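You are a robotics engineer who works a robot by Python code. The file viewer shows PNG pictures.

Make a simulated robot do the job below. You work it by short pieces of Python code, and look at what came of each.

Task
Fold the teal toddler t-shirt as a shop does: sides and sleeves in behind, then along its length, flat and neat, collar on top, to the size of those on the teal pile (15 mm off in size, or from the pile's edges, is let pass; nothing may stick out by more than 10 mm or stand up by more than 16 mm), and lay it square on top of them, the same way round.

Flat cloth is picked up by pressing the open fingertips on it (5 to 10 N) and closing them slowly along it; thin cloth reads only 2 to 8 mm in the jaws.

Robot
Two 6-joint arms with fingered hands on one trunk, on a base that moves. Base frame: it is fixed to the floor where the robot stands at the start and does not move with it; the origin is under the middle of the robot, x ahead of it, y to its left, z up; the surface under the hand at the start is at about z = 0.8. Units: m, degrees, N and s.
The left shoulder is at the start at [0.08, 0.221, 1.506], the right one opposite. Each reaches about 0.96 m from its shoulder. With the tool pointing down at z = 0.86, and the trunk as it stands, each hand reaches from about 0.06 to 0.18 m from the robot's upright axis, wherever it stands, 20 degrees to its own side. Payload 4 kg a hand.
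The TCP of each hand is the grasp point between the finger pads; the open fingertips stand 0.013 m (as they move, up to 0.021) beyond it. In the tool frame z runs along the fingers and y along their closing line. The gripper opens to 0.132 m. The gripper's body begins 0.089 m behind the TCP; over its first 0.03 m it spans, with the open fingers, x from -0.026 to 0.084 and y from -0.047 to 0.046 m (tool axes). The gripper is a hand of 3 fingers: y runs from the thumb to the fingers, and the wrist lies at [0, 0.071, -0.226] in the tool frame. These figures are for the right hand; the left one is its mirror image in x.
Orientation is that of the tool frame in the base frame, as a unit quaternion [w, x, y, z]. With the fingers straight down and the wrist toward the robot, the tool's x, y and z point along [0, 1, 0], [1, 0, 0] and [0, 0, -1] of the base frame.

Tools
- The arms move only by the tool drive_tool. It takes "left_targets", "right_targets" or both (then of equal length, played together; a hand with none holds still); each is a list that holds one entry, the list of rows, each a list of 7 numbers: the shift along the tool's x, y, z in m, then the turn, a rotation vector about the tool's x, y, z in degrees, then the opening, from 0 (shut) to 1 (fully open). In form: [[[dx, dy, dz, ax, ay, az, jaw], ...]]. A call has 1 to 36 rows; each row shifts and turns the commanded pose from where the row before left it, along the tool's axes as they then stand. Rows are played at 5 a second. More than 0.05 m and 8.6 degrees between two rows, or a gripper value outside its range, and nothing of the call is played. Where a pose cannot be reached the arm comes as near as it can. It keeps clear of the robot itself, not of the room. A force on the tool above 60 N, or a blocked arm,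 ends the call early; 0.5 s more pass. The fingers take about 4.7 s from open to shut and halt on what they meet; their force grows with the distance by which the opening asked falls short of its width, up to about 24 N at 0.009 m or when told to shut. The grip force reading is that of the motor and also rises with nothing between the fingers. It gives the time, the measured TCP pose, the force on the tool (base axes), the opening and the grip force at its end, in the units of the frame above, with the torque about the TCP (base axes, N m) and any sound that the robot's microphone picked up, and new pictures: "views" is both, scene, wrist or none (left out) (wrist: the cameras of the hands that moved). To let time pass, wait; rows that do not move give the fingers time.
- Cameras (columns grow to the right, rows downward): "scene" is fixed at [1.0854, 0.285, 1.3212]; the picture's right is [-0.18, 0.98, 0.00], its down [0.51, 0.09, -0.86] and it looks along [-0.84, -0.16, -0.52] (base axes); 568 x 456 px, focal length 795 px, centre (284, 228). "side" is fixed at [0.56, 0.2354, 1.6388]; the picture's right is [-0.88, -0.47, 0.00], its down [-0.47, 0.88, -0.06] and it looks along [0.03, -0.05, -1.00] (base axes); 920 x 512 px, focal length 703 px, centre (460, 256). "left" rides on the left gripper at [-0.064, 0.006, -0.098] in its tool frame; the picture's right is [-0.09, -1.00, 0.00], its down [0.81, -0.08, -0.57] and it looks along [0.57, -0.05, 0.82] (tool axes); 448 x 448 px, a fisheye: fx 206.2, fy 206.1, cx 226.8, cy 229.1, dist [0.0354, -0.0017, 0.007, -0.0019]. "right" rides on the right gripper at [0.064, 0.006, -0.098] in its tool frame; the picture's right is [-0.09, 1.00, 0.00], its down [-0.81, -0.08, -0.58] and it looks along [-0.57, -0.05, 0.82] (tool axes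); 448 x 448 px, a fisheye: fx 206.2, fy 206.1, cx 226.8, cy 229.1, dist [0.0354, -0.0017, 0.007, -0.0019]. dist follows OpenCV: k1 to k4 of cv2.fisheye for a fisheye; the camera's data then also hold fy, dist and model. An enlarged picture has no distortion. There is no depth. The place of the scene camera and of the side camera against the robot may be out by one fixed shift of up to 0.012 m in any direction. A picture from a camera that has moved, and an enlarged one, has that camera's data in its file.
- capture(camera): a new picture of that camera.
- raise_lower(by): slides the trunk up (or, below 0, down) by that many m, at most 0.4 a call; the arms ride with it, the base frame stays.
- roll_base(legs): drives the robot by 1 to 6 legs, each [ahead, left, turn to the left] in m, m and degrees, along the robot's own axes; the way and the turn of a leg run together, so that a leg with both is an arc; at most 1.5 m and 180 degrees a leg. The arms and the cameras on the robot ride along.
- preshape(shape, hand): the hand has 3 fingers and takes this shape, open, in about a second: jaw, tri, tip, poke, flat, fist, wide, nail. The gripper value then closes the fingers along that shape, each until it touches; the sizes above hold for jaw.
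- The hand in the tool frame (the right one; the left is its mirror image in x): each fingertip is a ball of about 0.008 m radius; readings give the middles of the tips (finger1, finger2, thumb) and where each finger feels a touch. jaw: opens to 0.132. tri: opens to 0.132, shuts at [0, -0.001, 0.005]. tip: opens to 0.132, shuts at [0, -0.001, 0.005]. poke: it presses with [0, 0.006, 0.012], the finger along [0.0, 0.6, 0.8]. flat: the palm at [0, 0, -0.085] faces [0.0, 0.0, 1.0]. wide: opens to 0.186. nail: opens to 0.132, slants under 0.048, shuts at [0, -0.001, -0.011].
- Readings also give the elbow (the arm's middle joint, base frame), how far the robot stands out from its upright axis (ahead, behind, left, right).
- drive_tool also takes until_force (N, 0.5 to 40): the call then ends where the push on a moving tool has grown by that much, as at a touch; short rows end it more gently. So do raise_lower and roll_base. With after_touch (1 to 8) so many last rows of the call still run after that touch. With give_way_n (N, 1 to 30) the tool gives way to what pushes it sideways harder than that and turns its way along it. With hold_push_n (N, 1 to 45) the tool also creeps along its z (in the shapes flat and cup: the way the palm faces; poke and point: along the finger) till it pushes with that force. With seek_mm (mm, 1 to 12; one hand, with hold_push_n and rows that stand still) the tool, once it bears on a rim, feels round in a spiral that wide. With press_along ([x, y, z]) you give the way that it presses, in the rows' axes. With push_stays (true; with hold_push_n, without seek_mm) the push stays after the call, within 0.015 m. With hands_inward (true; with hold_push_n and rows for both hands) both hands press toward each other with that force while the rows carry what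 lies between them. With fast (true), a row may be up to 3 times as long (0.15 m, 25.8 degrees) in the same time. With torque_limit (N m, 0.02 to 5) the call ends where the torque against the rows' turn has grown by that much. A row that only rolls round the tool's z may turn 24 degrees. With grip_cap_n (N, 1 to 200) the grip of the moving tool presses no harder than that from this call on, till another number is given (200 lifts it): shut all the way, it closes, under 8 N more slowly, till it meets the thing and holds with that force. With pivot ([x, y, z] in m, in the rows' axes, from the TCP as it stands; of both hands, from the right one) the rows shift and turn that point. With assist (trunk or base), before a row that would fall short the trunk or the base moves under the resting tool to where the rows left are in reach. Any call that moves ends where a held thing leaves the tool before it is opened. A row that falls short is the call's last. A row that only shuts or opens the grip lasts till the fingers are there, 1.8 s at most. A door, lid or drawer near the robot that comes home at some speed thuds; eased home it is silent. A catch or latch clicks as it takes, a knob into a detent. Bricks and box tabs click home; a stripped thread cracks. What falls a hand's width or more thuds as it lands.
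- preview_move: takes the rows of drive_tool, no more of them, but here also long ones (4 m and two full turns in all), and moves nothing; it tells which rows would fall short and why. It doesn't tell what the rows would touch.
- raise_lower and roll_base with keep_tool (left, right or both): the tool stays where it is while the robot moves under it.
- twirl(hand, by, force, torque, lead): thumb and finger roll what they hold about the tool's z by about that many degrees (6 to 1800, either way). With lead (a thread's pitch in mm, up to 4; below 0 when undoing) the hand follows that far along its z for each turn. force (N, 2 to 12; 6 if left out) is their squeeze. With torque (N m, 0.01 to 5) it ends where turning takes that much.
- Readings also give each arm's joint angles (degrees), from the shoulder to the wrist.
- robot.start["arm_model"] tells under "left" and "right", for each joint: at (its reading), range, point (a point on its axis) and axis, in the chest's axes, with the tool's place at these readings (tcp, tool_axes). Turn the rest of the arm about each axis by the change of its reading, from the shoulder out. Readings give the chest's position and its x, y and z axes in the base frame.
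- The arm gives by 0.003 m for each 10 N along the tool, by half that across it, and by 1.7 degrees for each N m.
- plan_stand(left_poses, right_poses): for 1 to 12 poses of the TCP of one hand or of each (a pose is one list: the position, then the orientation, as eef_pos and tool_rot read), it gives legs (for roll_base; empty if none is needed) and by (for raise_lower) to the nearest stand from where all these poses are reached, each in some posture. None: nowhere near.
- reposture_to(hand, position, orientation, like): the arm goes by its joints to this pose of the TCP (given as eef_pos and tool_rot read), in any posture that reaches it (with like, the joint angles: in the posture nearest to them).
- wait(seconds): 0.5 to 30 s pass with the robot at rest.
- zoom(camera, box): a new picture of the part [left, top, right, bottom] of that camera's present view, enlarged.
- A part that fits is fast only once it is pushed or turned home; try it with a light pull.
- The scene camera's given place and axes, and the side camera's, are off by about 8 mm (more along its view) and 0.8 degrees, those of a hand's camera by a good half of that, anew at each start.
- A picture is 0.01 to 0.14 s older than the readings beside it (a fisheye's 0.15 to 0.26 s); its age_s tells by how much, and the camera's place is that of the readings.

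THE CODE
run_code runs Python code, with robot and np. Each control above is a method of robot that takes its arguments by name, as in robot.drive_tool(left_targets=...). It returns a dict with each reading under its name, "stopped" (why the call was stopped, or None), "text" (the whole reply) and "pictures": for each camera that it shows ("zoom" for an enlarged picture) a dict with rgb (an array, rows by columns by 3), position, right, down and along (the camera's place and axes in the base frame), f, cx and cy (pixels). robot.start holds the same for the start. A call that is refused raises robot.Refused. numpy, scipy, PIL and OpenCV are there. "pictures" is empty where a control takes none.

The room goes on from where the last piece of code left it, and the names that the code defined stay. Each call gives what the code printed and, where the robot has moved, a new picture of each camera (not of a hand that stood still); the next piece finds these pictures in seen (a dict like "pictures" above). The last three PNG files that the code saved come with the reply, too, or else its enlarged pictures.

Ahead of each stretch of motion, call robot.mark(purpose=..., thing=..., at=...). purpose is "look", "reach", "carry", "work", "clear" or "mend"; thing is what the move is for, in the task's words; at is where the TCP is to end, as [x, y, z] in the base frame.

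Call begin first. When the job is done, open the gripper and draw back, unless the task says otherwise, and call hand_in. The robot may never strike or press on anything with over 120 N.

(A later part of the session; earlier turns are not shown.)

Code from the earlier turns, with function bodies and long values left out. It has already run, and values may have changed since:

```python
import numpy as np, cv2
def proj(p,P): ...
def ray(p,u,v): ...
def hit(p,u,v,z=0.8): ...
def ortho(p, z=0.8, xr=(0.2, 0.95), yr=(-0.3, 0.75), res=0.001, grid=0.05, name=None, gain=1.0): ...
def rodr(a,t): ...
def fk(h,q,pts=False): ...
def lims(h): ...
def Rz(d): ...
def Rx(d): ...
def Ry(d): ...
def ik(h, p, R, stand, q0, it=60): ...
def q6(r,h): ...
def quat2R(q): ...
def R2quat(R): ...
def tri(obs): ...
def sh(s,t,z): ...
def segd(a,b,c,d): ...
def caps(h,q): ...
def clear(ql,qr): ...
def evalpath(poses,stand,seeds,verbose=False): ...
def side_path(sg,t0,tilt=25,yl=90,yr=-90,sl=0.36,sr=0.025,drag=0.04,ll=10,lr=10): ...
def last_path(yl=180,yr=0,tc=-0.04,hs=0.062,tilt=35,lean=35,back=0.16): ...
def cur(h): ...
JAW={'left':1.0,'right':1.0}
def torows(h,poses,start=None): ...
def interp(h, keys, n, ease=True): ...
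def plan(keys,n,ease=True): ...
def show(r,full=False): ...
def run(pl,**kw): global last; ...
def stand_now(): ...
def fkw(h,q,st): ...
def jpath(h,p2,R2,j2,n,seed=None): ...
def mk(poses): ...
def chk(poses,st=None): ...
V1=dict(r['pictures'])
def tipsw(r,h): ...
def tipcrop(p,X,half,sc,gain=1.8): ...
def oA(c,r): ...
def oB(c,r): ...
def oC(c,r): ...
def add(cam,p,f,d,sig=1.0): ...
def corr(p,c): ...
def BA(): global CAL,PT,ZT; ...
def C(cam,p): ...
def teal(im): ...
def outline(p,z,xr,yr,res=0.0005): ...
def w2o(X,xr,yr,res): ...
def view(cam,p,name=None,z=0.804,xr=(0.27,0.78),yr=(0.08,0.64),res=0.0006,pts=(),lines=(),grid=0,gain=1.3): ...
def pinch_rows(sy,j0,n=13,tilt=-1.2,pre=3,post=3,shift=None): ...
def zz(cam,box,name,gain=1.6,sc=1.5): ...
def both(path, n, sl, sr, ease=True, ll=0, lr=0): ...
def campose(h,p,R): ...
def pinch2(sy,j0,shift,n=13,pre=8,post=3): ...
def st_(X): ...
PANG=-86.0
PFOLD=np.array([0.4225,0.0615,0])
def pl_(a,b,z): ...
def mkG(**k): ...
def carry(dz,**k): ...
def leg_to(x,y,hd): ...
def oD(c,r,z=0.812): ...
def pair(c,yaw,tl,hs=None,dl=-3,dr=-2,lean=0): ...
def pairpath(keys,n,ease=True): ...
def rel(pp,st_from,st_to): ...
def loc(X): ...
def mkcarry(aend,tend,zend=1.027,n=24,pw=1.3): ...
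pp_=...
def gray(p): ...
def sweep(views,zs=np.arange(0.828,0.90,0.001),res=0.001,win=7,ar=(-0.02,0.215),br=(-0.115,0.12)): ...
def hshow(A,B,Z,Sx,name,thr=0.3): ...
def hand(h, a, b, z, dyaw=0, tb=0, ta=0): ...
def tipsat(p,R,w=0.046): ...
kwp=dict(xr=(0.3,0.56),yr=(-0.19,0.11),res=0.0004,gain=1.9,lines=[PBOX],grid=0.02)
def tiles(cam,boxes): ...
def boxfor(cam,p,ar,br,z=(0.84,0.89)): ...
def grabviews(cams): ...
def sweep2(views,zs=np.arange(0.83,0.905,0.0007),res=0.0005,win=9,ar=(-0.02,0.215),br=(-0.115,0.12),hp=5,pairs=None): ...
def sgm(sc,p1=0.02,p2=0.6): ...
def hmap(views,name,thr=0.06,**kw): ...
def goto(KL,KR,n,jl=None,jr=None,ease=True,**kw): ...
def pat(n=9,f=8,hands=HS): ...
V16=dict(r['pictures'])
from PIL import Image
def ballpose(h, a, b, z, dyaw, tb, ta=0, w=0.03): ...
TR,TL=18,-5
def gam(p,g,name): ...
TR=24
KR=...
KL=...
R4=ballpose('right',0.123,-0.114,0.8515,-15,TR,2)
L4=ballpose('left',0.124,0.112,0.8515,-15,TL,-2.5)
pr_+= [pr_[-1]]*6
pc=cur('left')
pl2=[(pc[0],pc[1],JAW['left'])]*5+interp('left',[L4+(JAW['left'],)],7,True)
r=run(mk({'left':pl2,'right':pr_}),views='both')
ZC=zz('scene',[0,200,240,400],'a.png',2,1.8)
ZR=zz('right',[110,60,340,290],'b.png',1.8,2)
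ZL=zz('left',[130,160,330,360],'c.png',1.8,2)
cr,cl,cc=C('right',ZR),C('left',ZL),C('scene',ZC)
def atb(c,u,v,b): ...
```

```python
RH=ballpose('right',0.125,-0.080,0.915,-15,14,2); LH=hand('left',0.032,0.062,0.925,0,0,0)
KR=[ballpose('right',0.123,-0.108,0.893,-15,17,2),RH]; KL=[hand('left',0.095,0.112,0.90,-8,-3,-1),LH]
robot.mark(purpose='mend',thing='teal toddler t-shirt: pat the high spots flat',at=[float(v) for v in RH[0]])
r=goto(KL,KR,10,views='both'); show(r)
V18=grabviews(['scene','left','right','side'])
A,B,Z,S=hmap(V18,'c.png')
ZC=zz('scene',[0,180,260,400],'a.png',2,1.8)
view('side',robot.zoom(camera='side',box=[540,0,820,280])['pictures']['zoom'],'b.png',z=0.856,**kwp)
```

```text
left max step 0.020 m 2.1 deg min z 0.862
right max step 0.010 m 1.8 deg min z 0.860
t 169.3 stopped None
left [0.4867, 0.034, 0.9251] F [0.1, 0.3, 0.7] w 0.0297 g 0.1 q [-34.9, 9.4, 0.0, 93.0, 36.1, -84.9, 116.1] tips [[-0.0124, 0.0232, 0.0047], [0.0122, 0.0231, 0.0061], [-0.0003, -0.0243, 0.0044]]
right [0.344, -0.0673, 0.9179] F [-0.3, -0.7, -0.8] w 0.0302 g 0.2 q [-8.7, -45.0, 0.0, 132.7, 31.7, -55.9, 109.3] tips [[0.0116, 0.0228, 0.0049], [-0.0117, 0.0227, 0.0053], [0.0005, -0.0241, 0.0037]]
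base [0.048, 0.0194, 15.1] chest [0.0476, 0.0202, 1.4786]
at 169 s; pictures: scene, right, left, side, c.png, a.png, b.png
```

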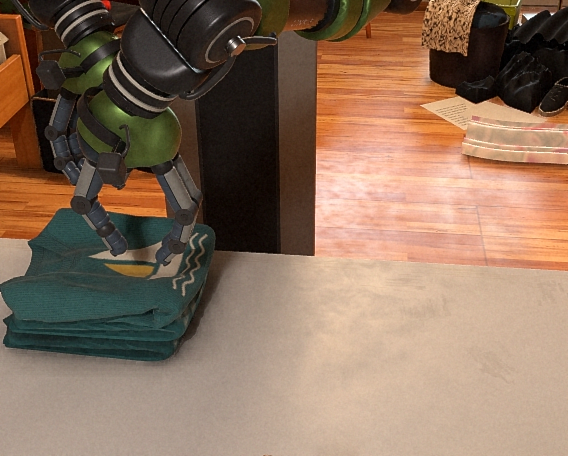

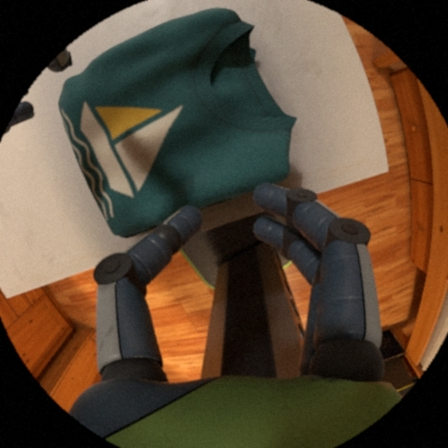

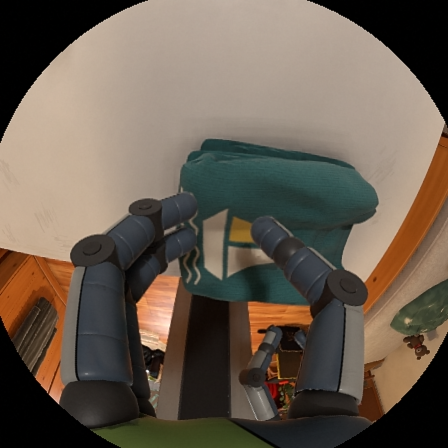

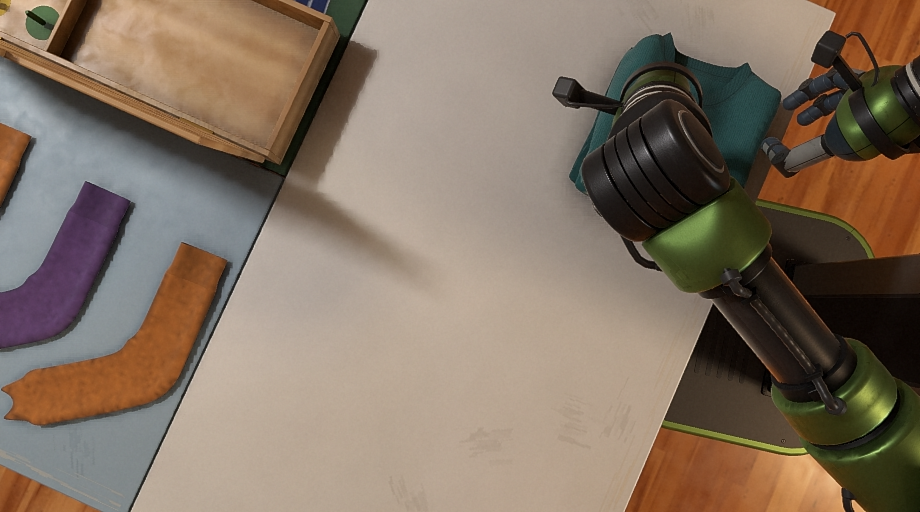

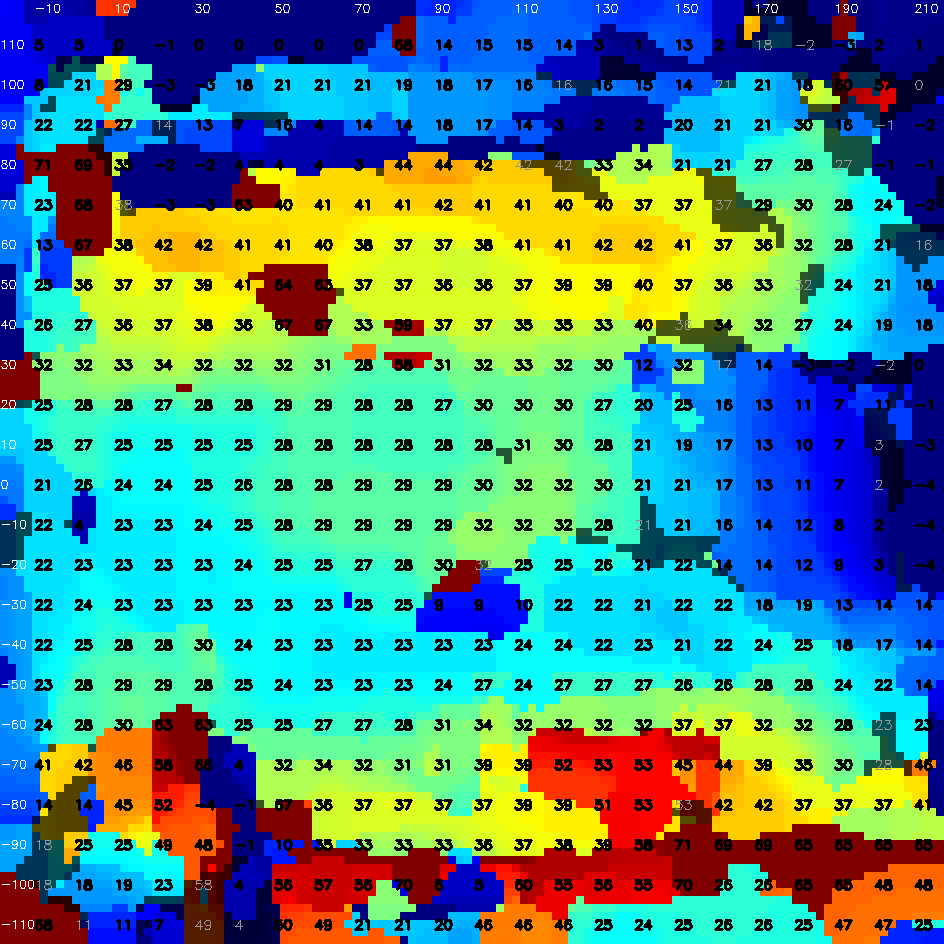

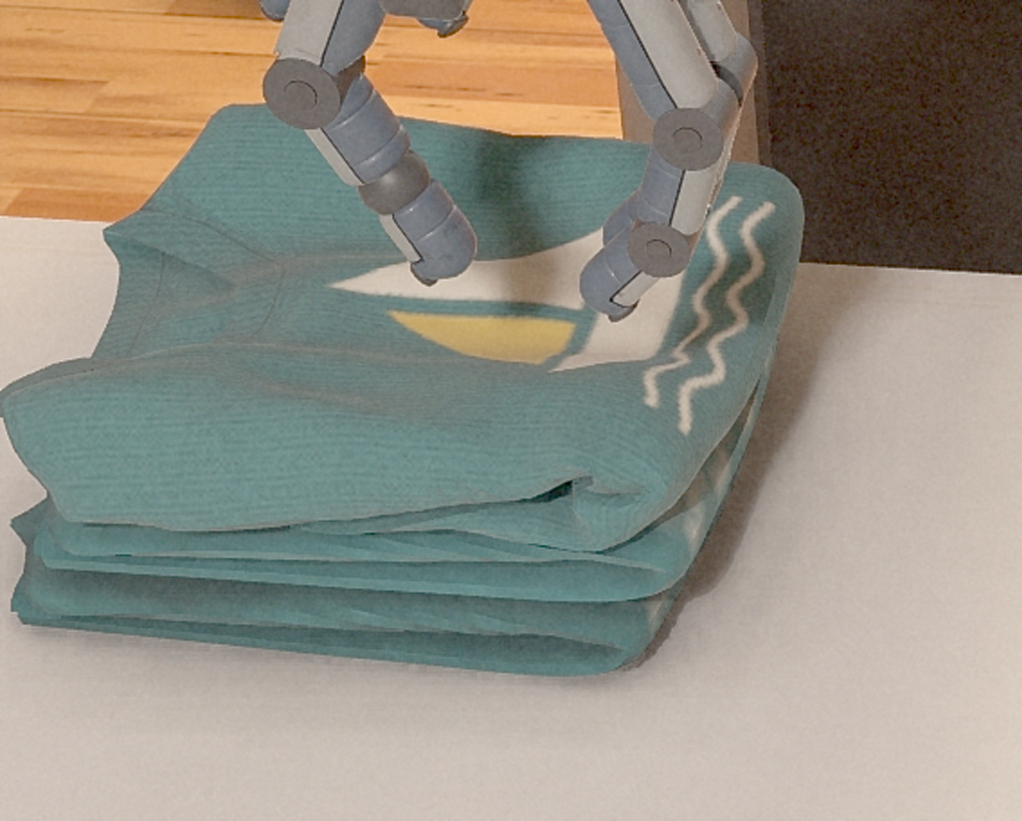

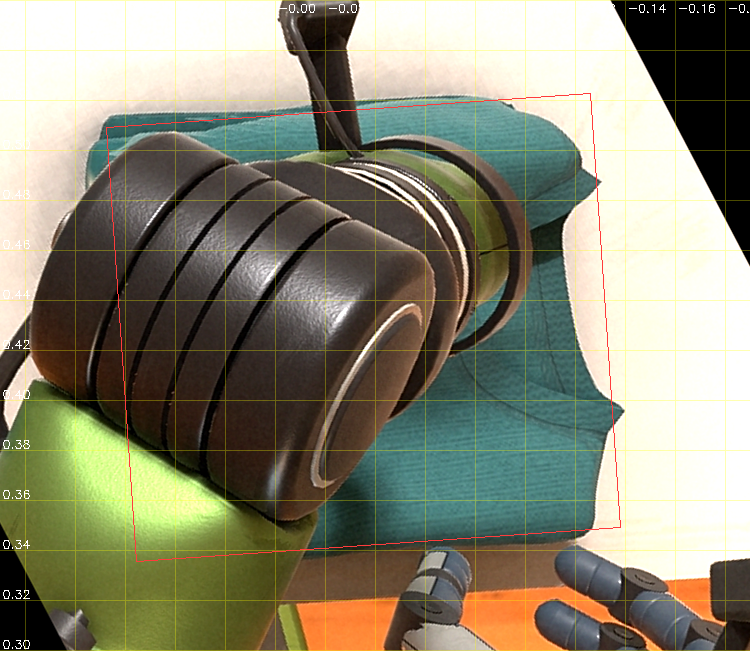

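```python
Z1=zz('right',[205,0,335,130],'a.png',2,2)
Z2=zz('side',[640,20,790,110],'b.png',2,1.5)
Z3=zz('left',[160,130,260,310],'c.png',1.8,2)
```

```text
at 169 s; pictures: a.png, b.png, c.png
```

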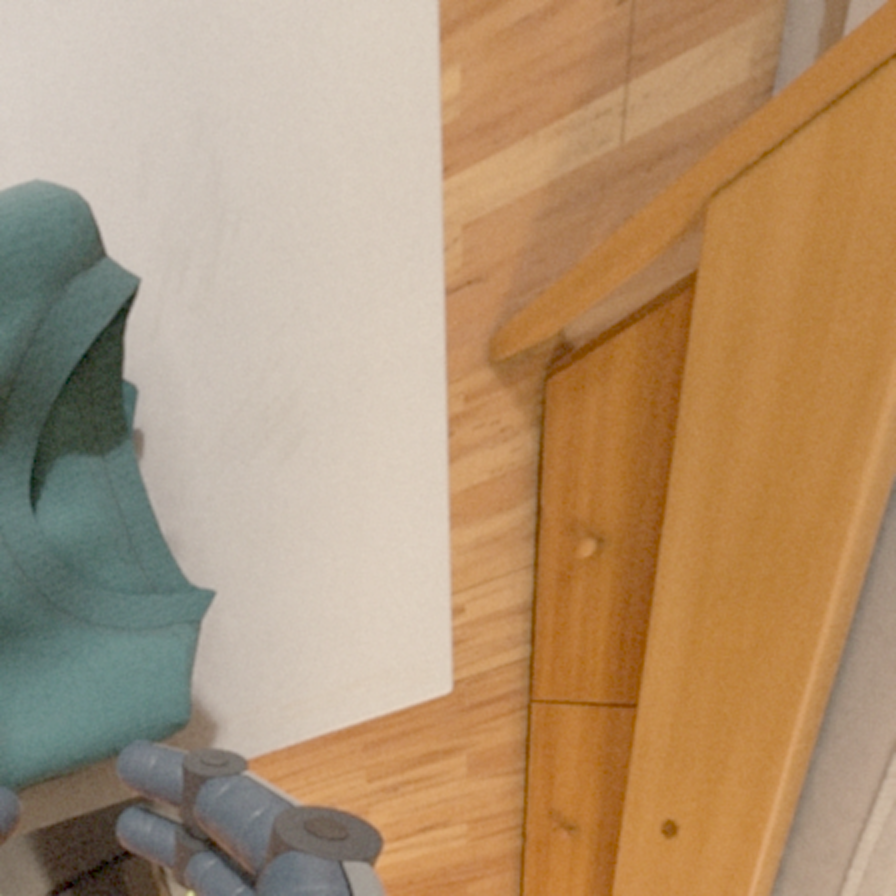

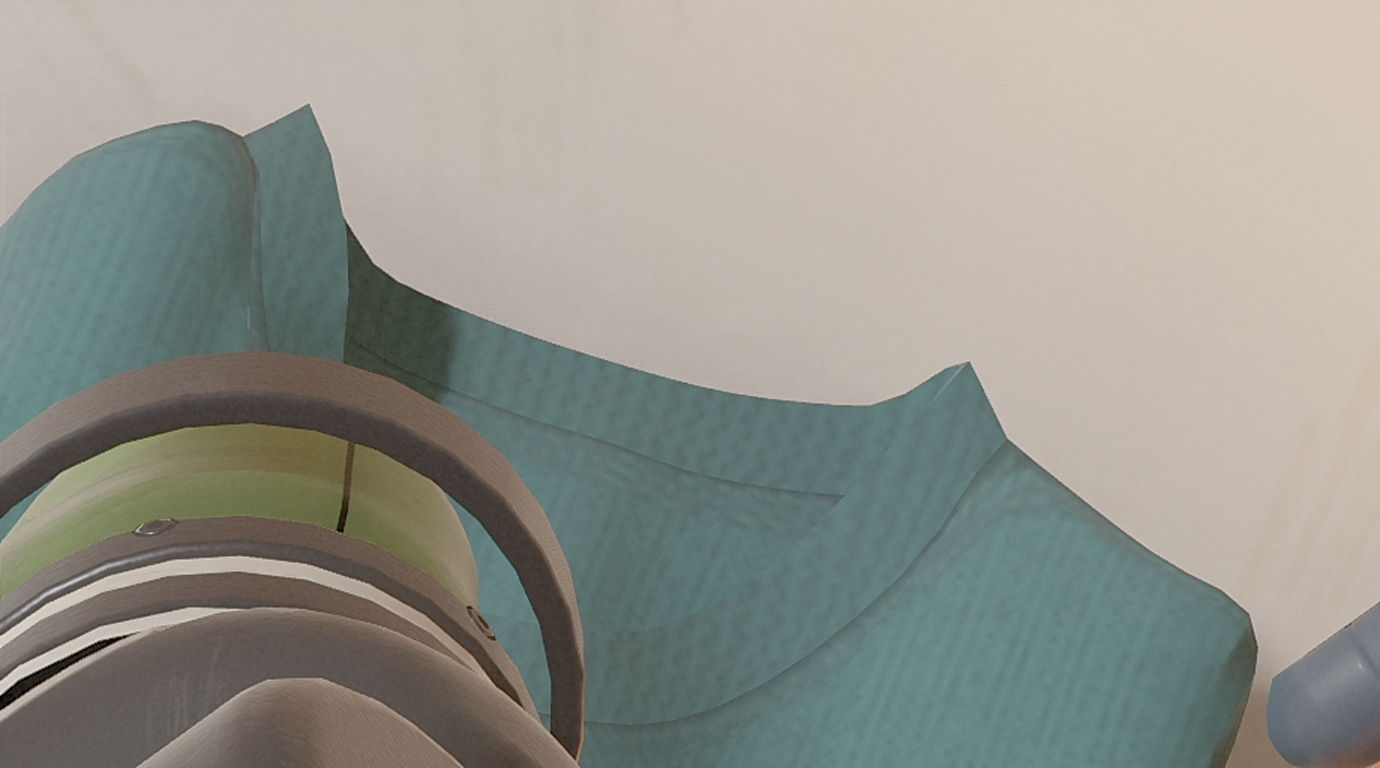

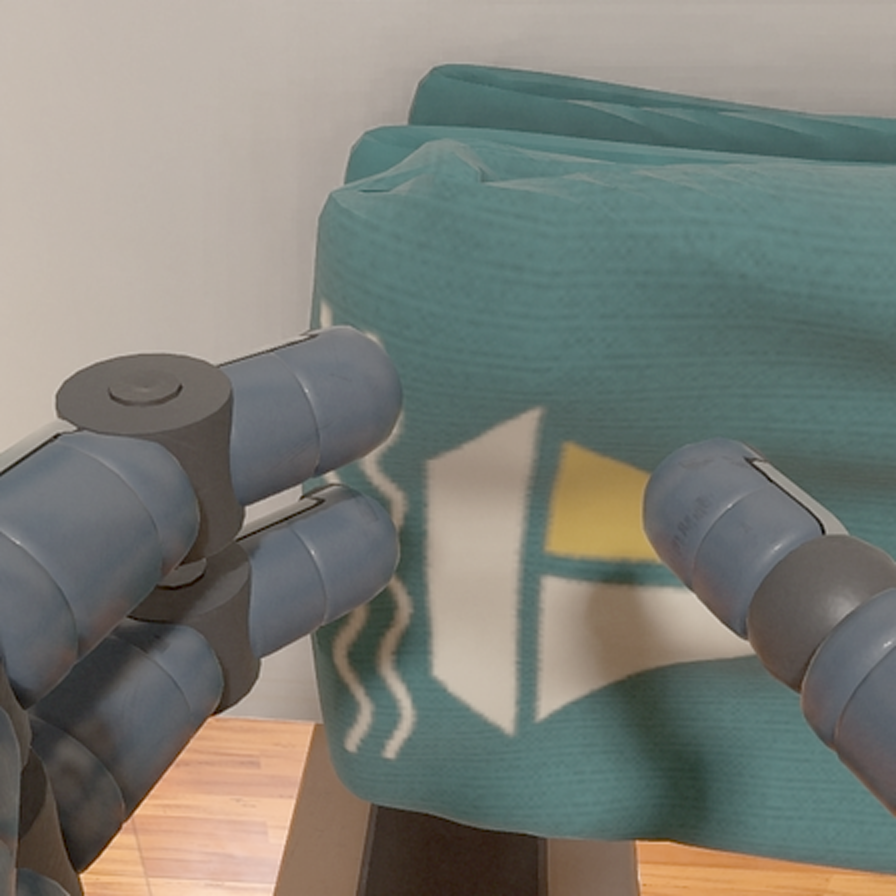

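```python
c1,c2,c3=C('right',Z1),C('side',Z2),C('left',Z3); cc=C('scene',ZC)
X,e=tri([(c1,215/2,591/2),(c2,969/1.5,361/1.5),(cc,103/1.8,229/1.8)]); print('near tip',pp_(X),np.round(e,4))
X,e=tri([(c1,140/2,278/2),(c2,310/1.5,103/1.5)]); print('far tip',pp_(X),np.round(e,4))
X,e=tri([(c1,137/2,387/2),(cc,10/1.8,523/1.8)]); print('pile far tip?',pp_(X),np.round(e,4))
for uv in [(320,215),(312,290),(303,490),(313,640),(322,725)]:
    print('fold',pp_(hit(c3,uv[0]/2,uv[1]/2,0.854)))
for uv,z in [((346,170),0.826),((411,110),0.808)]:
    print('pile fold',pp_(hit(c3,uv[0]/2,uv[1]/2,z)))
print(pp_(c3['position']))
```

```text
near tip [ 0.199  -0.04    0.8556] [0.0005 0.0007 0.0003]
far tip [0.1953 0.0516 0.8579] [0. 0.]
pile far tip? [0.199  0.0486 0.8122] [0.0002 0.0002]
fold [-0.0054  0.0704  0.854 ]
fold [-0.0074  0.0561  0.854 ]
fold [-0.0112  0.0104  0.854 ]
fold [-0.0109 -0.0338  0.854 ]
fold [-0.0099 -0.0642  0.854 ]
pile fold [-0.0054  0.0702  0.826 ]
pile fold [0.0056 0.0786 0.808 ]
[0.0269 0.1284 1.0172]
at 169 s; pictures: none, as the robot has not moved
```

```python
def ispic(v): return isinstance(v,dict) and 'rgb' in v and 'position' in v
for k,v in list(globals().items()):
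    if ispic(v): print(k,np.round(v['position'],3),round(v['f']),v['rgb'].shape)
    elif isinstance(v,dict) and v and all(isinstance(x,list) for x in v.values()) and all(len(x) and ispic(x[0]) for x in v.values()): print(k,{c:len(x) for c,x in v.items()})
    elif isinstance(v,dict) and v and all(ispic(x) for x in v.values()): print(k,'dict',list(v))
    elif isinstance(v,list) and v and ispic(v[0]): print(k,'list',len(v),np.round(v[0]['position'],3),round(v[0]['f']))
```

```text
seen dict ['scene', 'right', 'left', 'side']
Zs [0.56  0.235 1.639] 1500 (512, 920, 3)
Zc [1.085 0.285 1.321] 1736 (456, 568, 3)
Zr [0.631 0.094 1.095] 361 (448, 448, 3)
Zs2 [0.56  0.235 1.639] 943 (512, 920, 3)
Zc2 [1.085 0.285 1.321] 1194 (456, 568, 3)
V1 dict ['scene', 'right', 'left', 'sideZ', 'sceneZ', 'pileS', 'pileC']
p [0.557 0.238 1.627] 1637 (512, 920, 3)
V2 dict ['scene', 'right', 'left', 'side', 'sz']
V3 dict ['scene', 'right', 'left', 'cz', 'sz']
V4 dict ['scene', 'right', 'left', 'sz']
V5 dict ['scene', 'right', 'left', 'sz', 'cz']
V6 dict ['scene', 'right', 'left', 'side', 'sz', 'cz']
ps [0.557 0.238 1.627] 1286 (512, 920, 3)
V7 dict ['left', 'right', 'scene', 'side']
c1 [ 0.38  -0.083  1.033] 193 (448, 448, 3)
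V8 dict ['scene', 'right', 'left', 'side']
pL [0.691 0.271 1.099] 206 (448, 448, 3)
pR [0.665 0.146 1.11 ] 206 (448, 448, 3)
V9 dict ['scene', 'right', 'left', 'cz', 'sz']
V10 dict ['scene', 'right', 'left', 'cz', 'sz', 'rz', 'lz']
V11 dict ['scene', 'right', 'left', 'sz', 'rz']
V12 dict ['scene', 'right', 'left']
V13 dict ['scene', 'right', 'left', 'cz']
W1 {'scene': 4, 'left': 4, 'right': 4, 'side': 4}
V14 dict ['scene', 'right', 'left', 'cz', 'sz']
W2 {'scene': 4, 'left': 4, 'right': 4, 'side': 4}
V15 dict ['scene', 'left', 'cz', 'sz']
W3 {'scene': 4, 'left': 4, 'right': 4, 'side': 4}
V16 dict ['scene', 'right', 'left', 'cz', 'sz']
W4 {'scene': 4, 'left': 4, 'right': 4, 'side': 4}
pr [0.372 0.026 1.056] 206 (448, 448, 3)
ZR [ 0.326 -0.086  0.967] 280 (448, 448, 3)
ZS [0.56  0.235 1.639] 3001 (512, 920, 3)
cr [ 0.326 -0.085  0.972] 280 (448, 448, 3)
cs [0.557 0.238 1.627] 3601 (512, 920, 3)
ZL [ 0.62  -0.065  0.948] 372 (448, 448, 3)
ZC [1.085 0.285 1.321] 1647 (456, 568, 3)
V17 {'scene': 4, 'left': 4, 'right': 4, 'side': 4}
cl [ 0.622 -0.066  0.941] 372 (448, 448, 3)
cc [1.088 0.286 1.325] 1647 (456, 568, 3)
ZR2 [ 0.326 -0.086  0.967] 560 (448, 448, 3)
V18 {'scene': 4, 'left': 4, 'right': 4, 'side': 4}
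Z1 [ 0.38  -0.084  1.028] 193 (448, 448, 3)
Z2 [0.56  0.235 1.639] 4001 (512, 920, 3)
Z3 [0.549 0.044 1.024] 466 (448, 448, 3)
c2 [0.557 0.238 1.627] 4001 (512, 920, 3)
c3 [0.552 0.044 1.017] 466 (448, 448, 3)
at 169 s; pictures: none, as the robot has not moved
```

```python
def pview(c,z,name=None,ar=(-0.03,0.22),br=(-0.115,0.115),res=0.00025,g=1.6,step=0.01):
    A,B=np.meshgrid(np.arange(*ar,res),np.arange(br[1],br[0],-res))
    XY=PFOLD[:2]+np.stack([A,B],-1)@Rz(PANG)[:2,:2].T
    uv=proj(c,np.dstack([XY,np.full(A.shape,z)])).astype(np.float32)
    im=cv2.remap(np.ascontiguousarray(c['rgb']),uv[...,0]-.5,uv[...,1]-.5,cv2.INTER_CUBIC); im=(255*(im/255.)**(1/g)).astype(np.uint8)
    ov=im.copy()
    for a in np.arange(np.ceil(ar[0]/step),ar[1]/step)*step:
        x=int(round((a-ar[0])/res)); cv2.line(ov,(x,0),(x,im.shape[0]),(255,255,0),1)
        for o in (im,ov): cv2.putText(o,'%d'%round(a*1000),(x+2,12),0,0.4,(200,0,0),1)
    for b in np.arange(np.ceil(br[0]/step),br[1]/step)*step:
        y=int(round((br[1]-b)/res)); cv2.line(ov,(0,y),(im.shape[1],y),(255,255,0),1)
        for o in (im,ov): cv2.putText(o,'%d'%round(b*1000),(2,y-2),0,0.4,(200,0,0),1)
    im=cv2.addWeighted(im,0.75,ov,0.25,0)
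    if name: Image.fromarray(im).save(name)
    return im
pview(C('side',V1['pileS']),0.828,'a.png')
pview(C('side',V16['sz']),0.854,'b.png')
Image.fromarray(cv2.resize(V1['pileC']['rgb'],None,fx=2,fy=2,interpolation=cv2.INTER_CUBIC)).save('c.png')
```

```text
at 169 s; pictures: a.png, b.png, c.png
```

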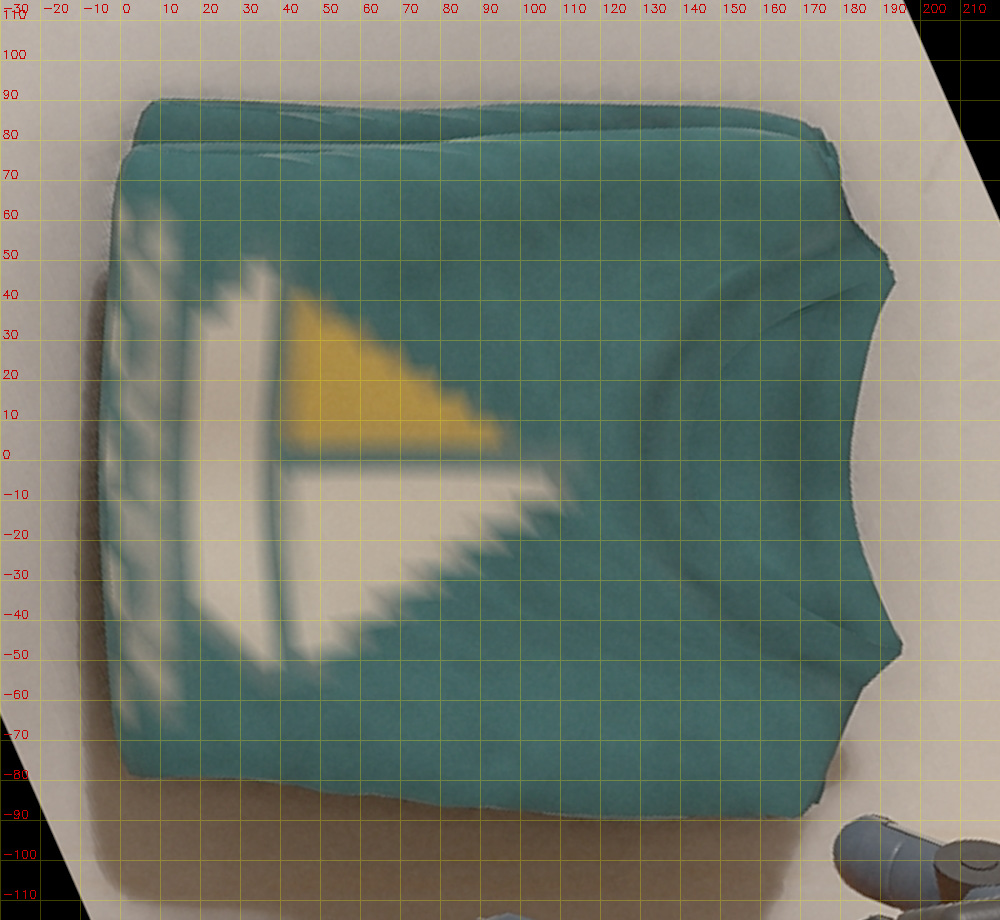

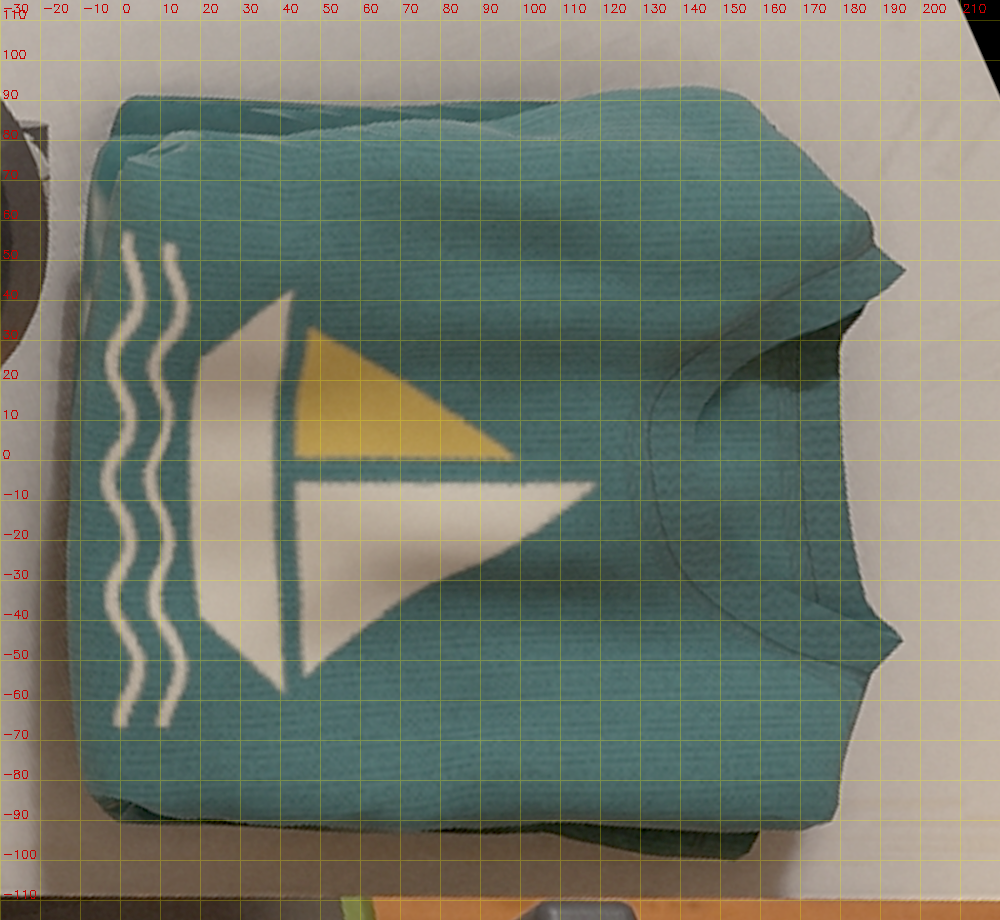

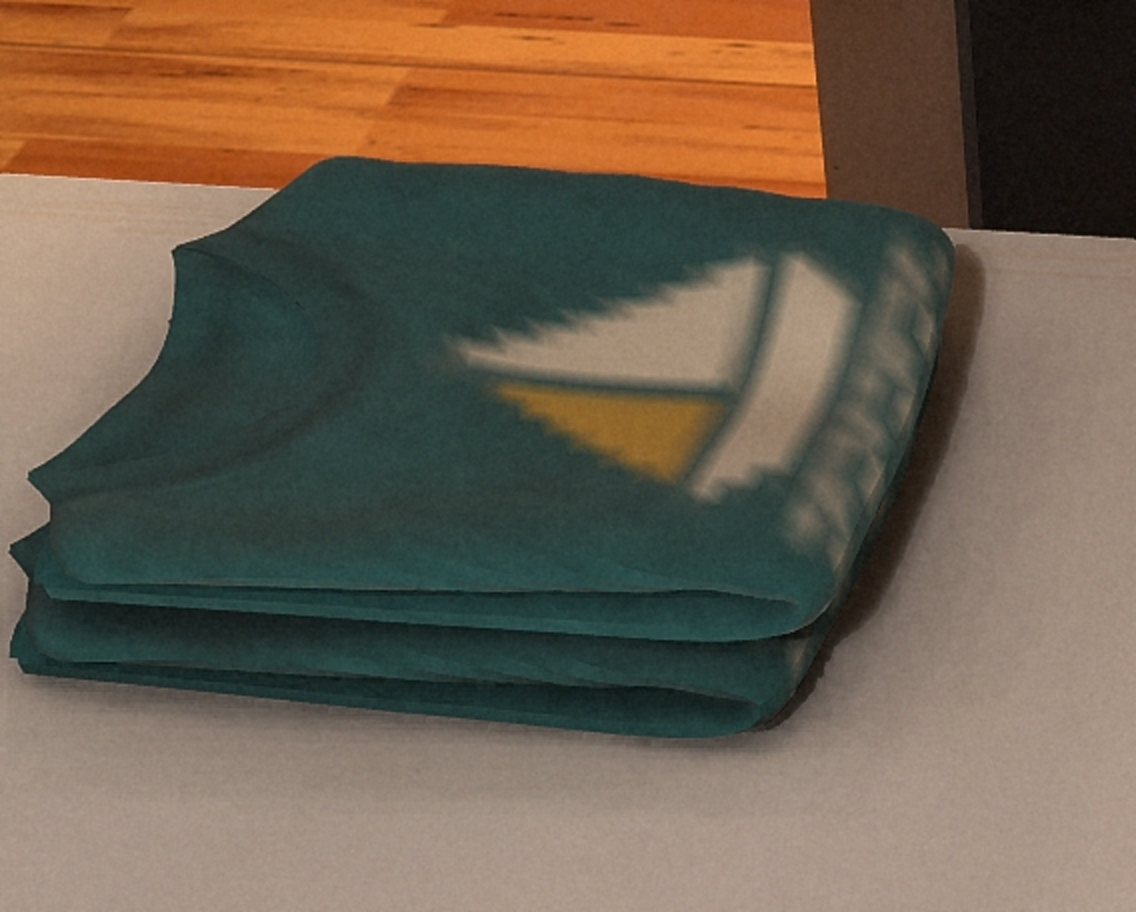

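```python
KR=[ballpose('right',0.130,-0.0815,0.884,-15,18,2),ballpose('right',0.130,-0.0765,0.8595,-15,19,2)]
KL=[hand('left',0.043,0.064,0.888,0,0,0),hand('left',0.043,0.061,0.863,0,0,0)]
print(np.round(tipsat(*KR[-1],0.03),4),np.round(tipsat(*KL[-1],0.03),4))
robot.mark(purpose='mend',thing='teal toddler t-shirt: pat the high spots flat',at=[float(v) for v in KR[-1][0]])
r=goto(KL,KR,12,until_force=5,views='both'); show(r)
print([pp_(t) for t in tipsw(r,'left')],[pp_(t) for t in tipsw(r,'right')])
ZC=zz('scene',[0,180,260,400],'a.png',2,1.8)
ZR=zz('right',[110,60,340,290],'b.png',1.8,2)
```

```text
[[ 0.1538 -0.0768  0.8598]
 [ 0.1476 -0.0986  0.852 ]
 [ 0.1062 -0.0763  0.8593]] [[0.02  0.049 0.858]
 [0.02  0.073 0.858]
 [0.066 0.061 0.859]]
left max step 0.007 m 0.1 deg min z 0.863
right max step 0.006 m 0.8 deg min z 0.862
t 172.9 stopped stopped in row 12 (left hand): the force on the tool changed by as much as was asked; the commanded pose now lies on the row's line, as far along as the tool got
left [0.4869, 0.0229, 0.8672] F [0.5, 0.9, 3.3] w 0.0294 g 0.0 q [-36.3, 9.9, 0.0, 82.7, 36.7, -76.3, 111.3] tips [[-0.0124, 0.0232, 0.0047], [0.0118, 0.0228, 0.0049], [-0.0003, -0.0243, 0.0044]]
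right [0.3468, -0.0722, 0.8633] F [-0.3, 0.0, 0.0] w 0.03 g 0.1 q [-6.9, -45.1, 0.0, 122.1, 39.2, -44.5, 96.0] tips [[0.0116, 0.0228, 0.0049], [-0.0117, 0.0227, 0.0053], [0.0005, -0.0241, 0.0037]]
base [0.048, 0.0194, 15.1] chest [0.0473, 0.0203, 1.4785]
[array([0.0199, 0.0741, 0.8626]), array([0.0201, 0.0499, 0.8624]), array([0.0673, 0.0617, 0.8627])] [array([ 0.1533, -0.0786,  0.861 ]), array([ 0.1471, -0.0997,  0.8533]), array([ 0.1051, -0.077 ,  0.8613])]
at 173 s; pictures: scene, right, left, side, a.png, b.png
```

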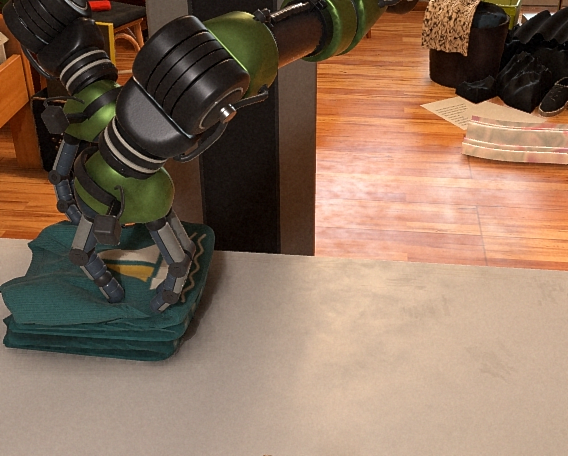

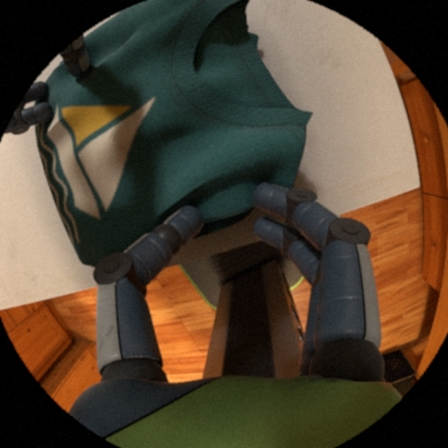

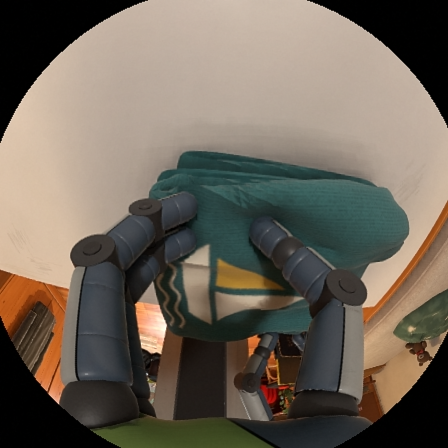

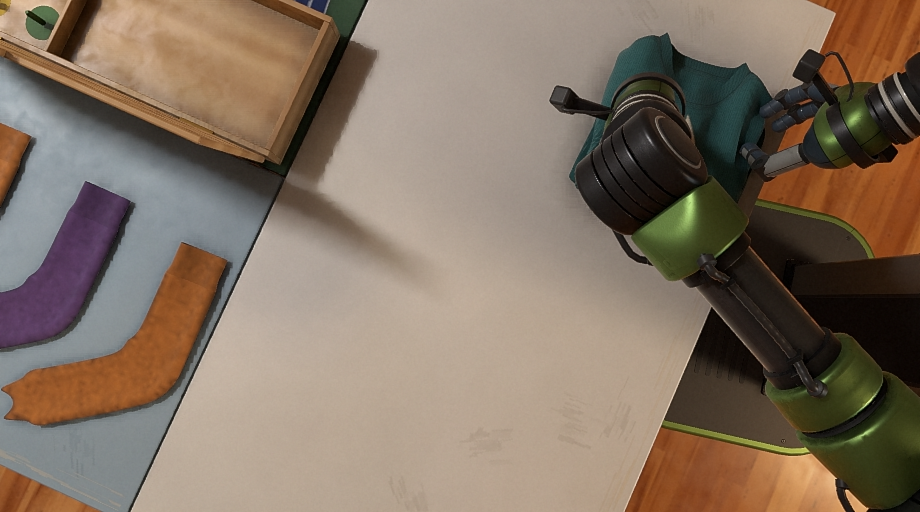

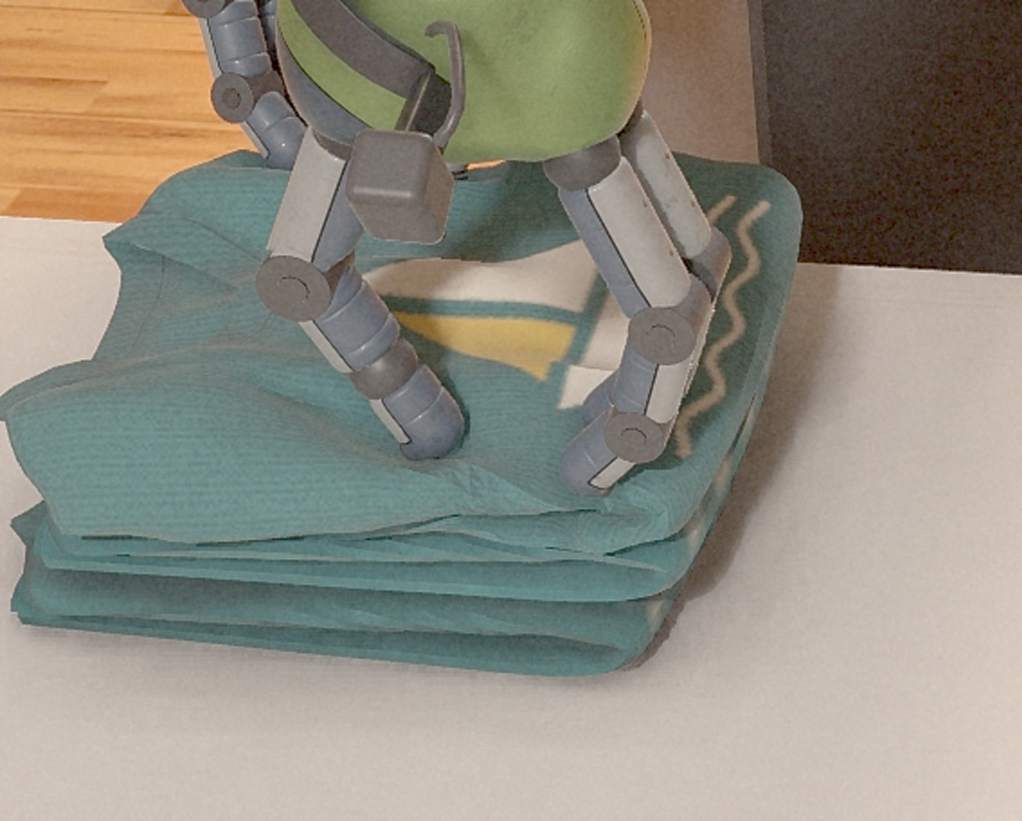

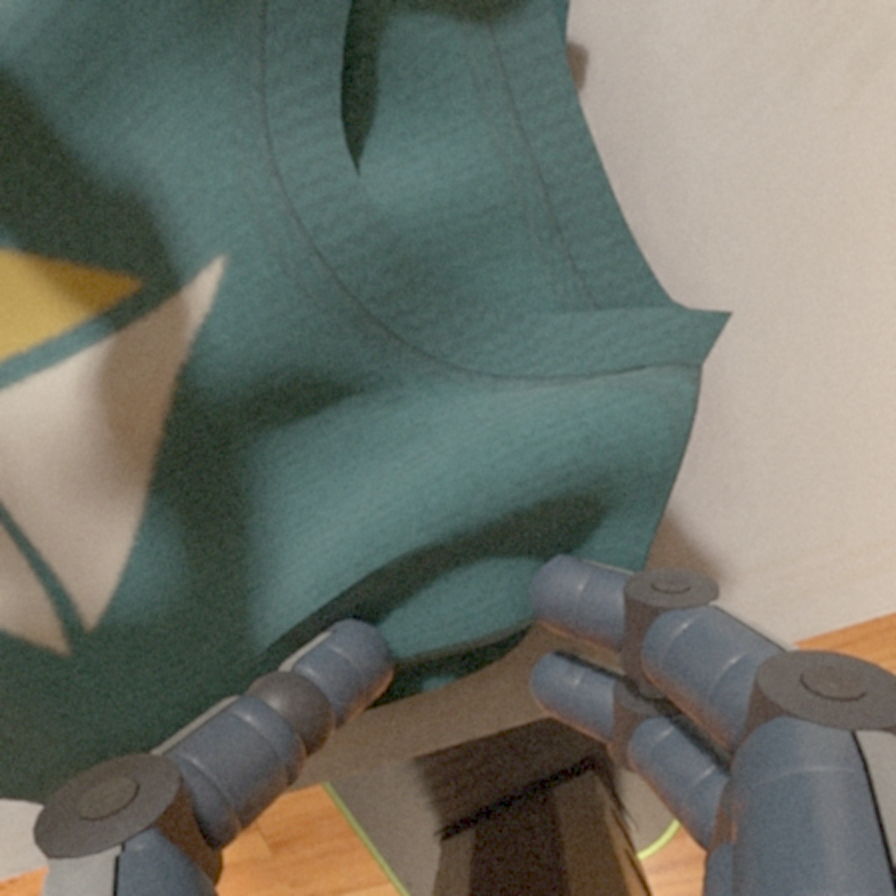

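```python
print(pp_(cur('left')[0]),pp_(cur('right')[0]),JAW)
KR=[ballpose('right',0.130,-0.078,0.886,-15,18,2),ballpose('right',0.125,-0.092,0.922,-15,14,2)]
KL=[hand('left',0.043,0.061,0.892,0,0,0),hand('left',0.020,0.066,0.932,0,0,0)]
robot.mark(purpose='clear',thing='teal toddler t-shirt',at=[float(v) for v in KR[-1][0]])
r=goto(KL,KR,10,views='both'); show(r)
V19=grabviews(['scene','left','right','side'])
A,B,Z,S=hmap(V19,'c.png')
ZC=zz('scene',[0,180,260,400],'a.png',2,1.8)
ZS=robot.zoom(camera='side',box=[540,0,820,280])['pictures']['zoom']
pview(C('side',ZS),0.854,'b.png')
```

```text
[0.043  0.0616 0.8672] [ 0.1281 -0.0848  0.8633] {'left': 0.22727272727272727, 'right': 0.22727272727272727}
left max step 0.011 m 0.1 deg min z 0.870
right max step 0.009 m 1.0 deg min z 0.866
t 175.6 stopped None
left [0.4895, 0.0463, 0.9308] F [-0.1, 0.4, 0.3] w 0.0302 g 0.0 q [-33.1, 9.1, 0.0, 94.2, 36.8, -86.3, 115.6] tips [[-0.0124, 0.0232, 0.0047], [0.0118, 0.0228, 0.0049], [-0.0003, -0.0243, 0.0044]]
right [0.3331, -0.0688, 0.9247] F [0.0, -0.3, -1.4] w 0.0302 g 0.1 q [-10.7, -47.1, 0.0, 134.5, 30.7, -54.6, 111.0] tips [[0.0116, 0.0228, 0.0049], [-0.0117, 0.0227, 0.0053], [0.0005, -0.0241, 0.0037]]
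base [0.048, 0.0194, 15.1] chest [0.0475, 0.0204, 1.4785]
at 176 s; pictures: scene, right, left, side, c.png, a.png, b.png
```

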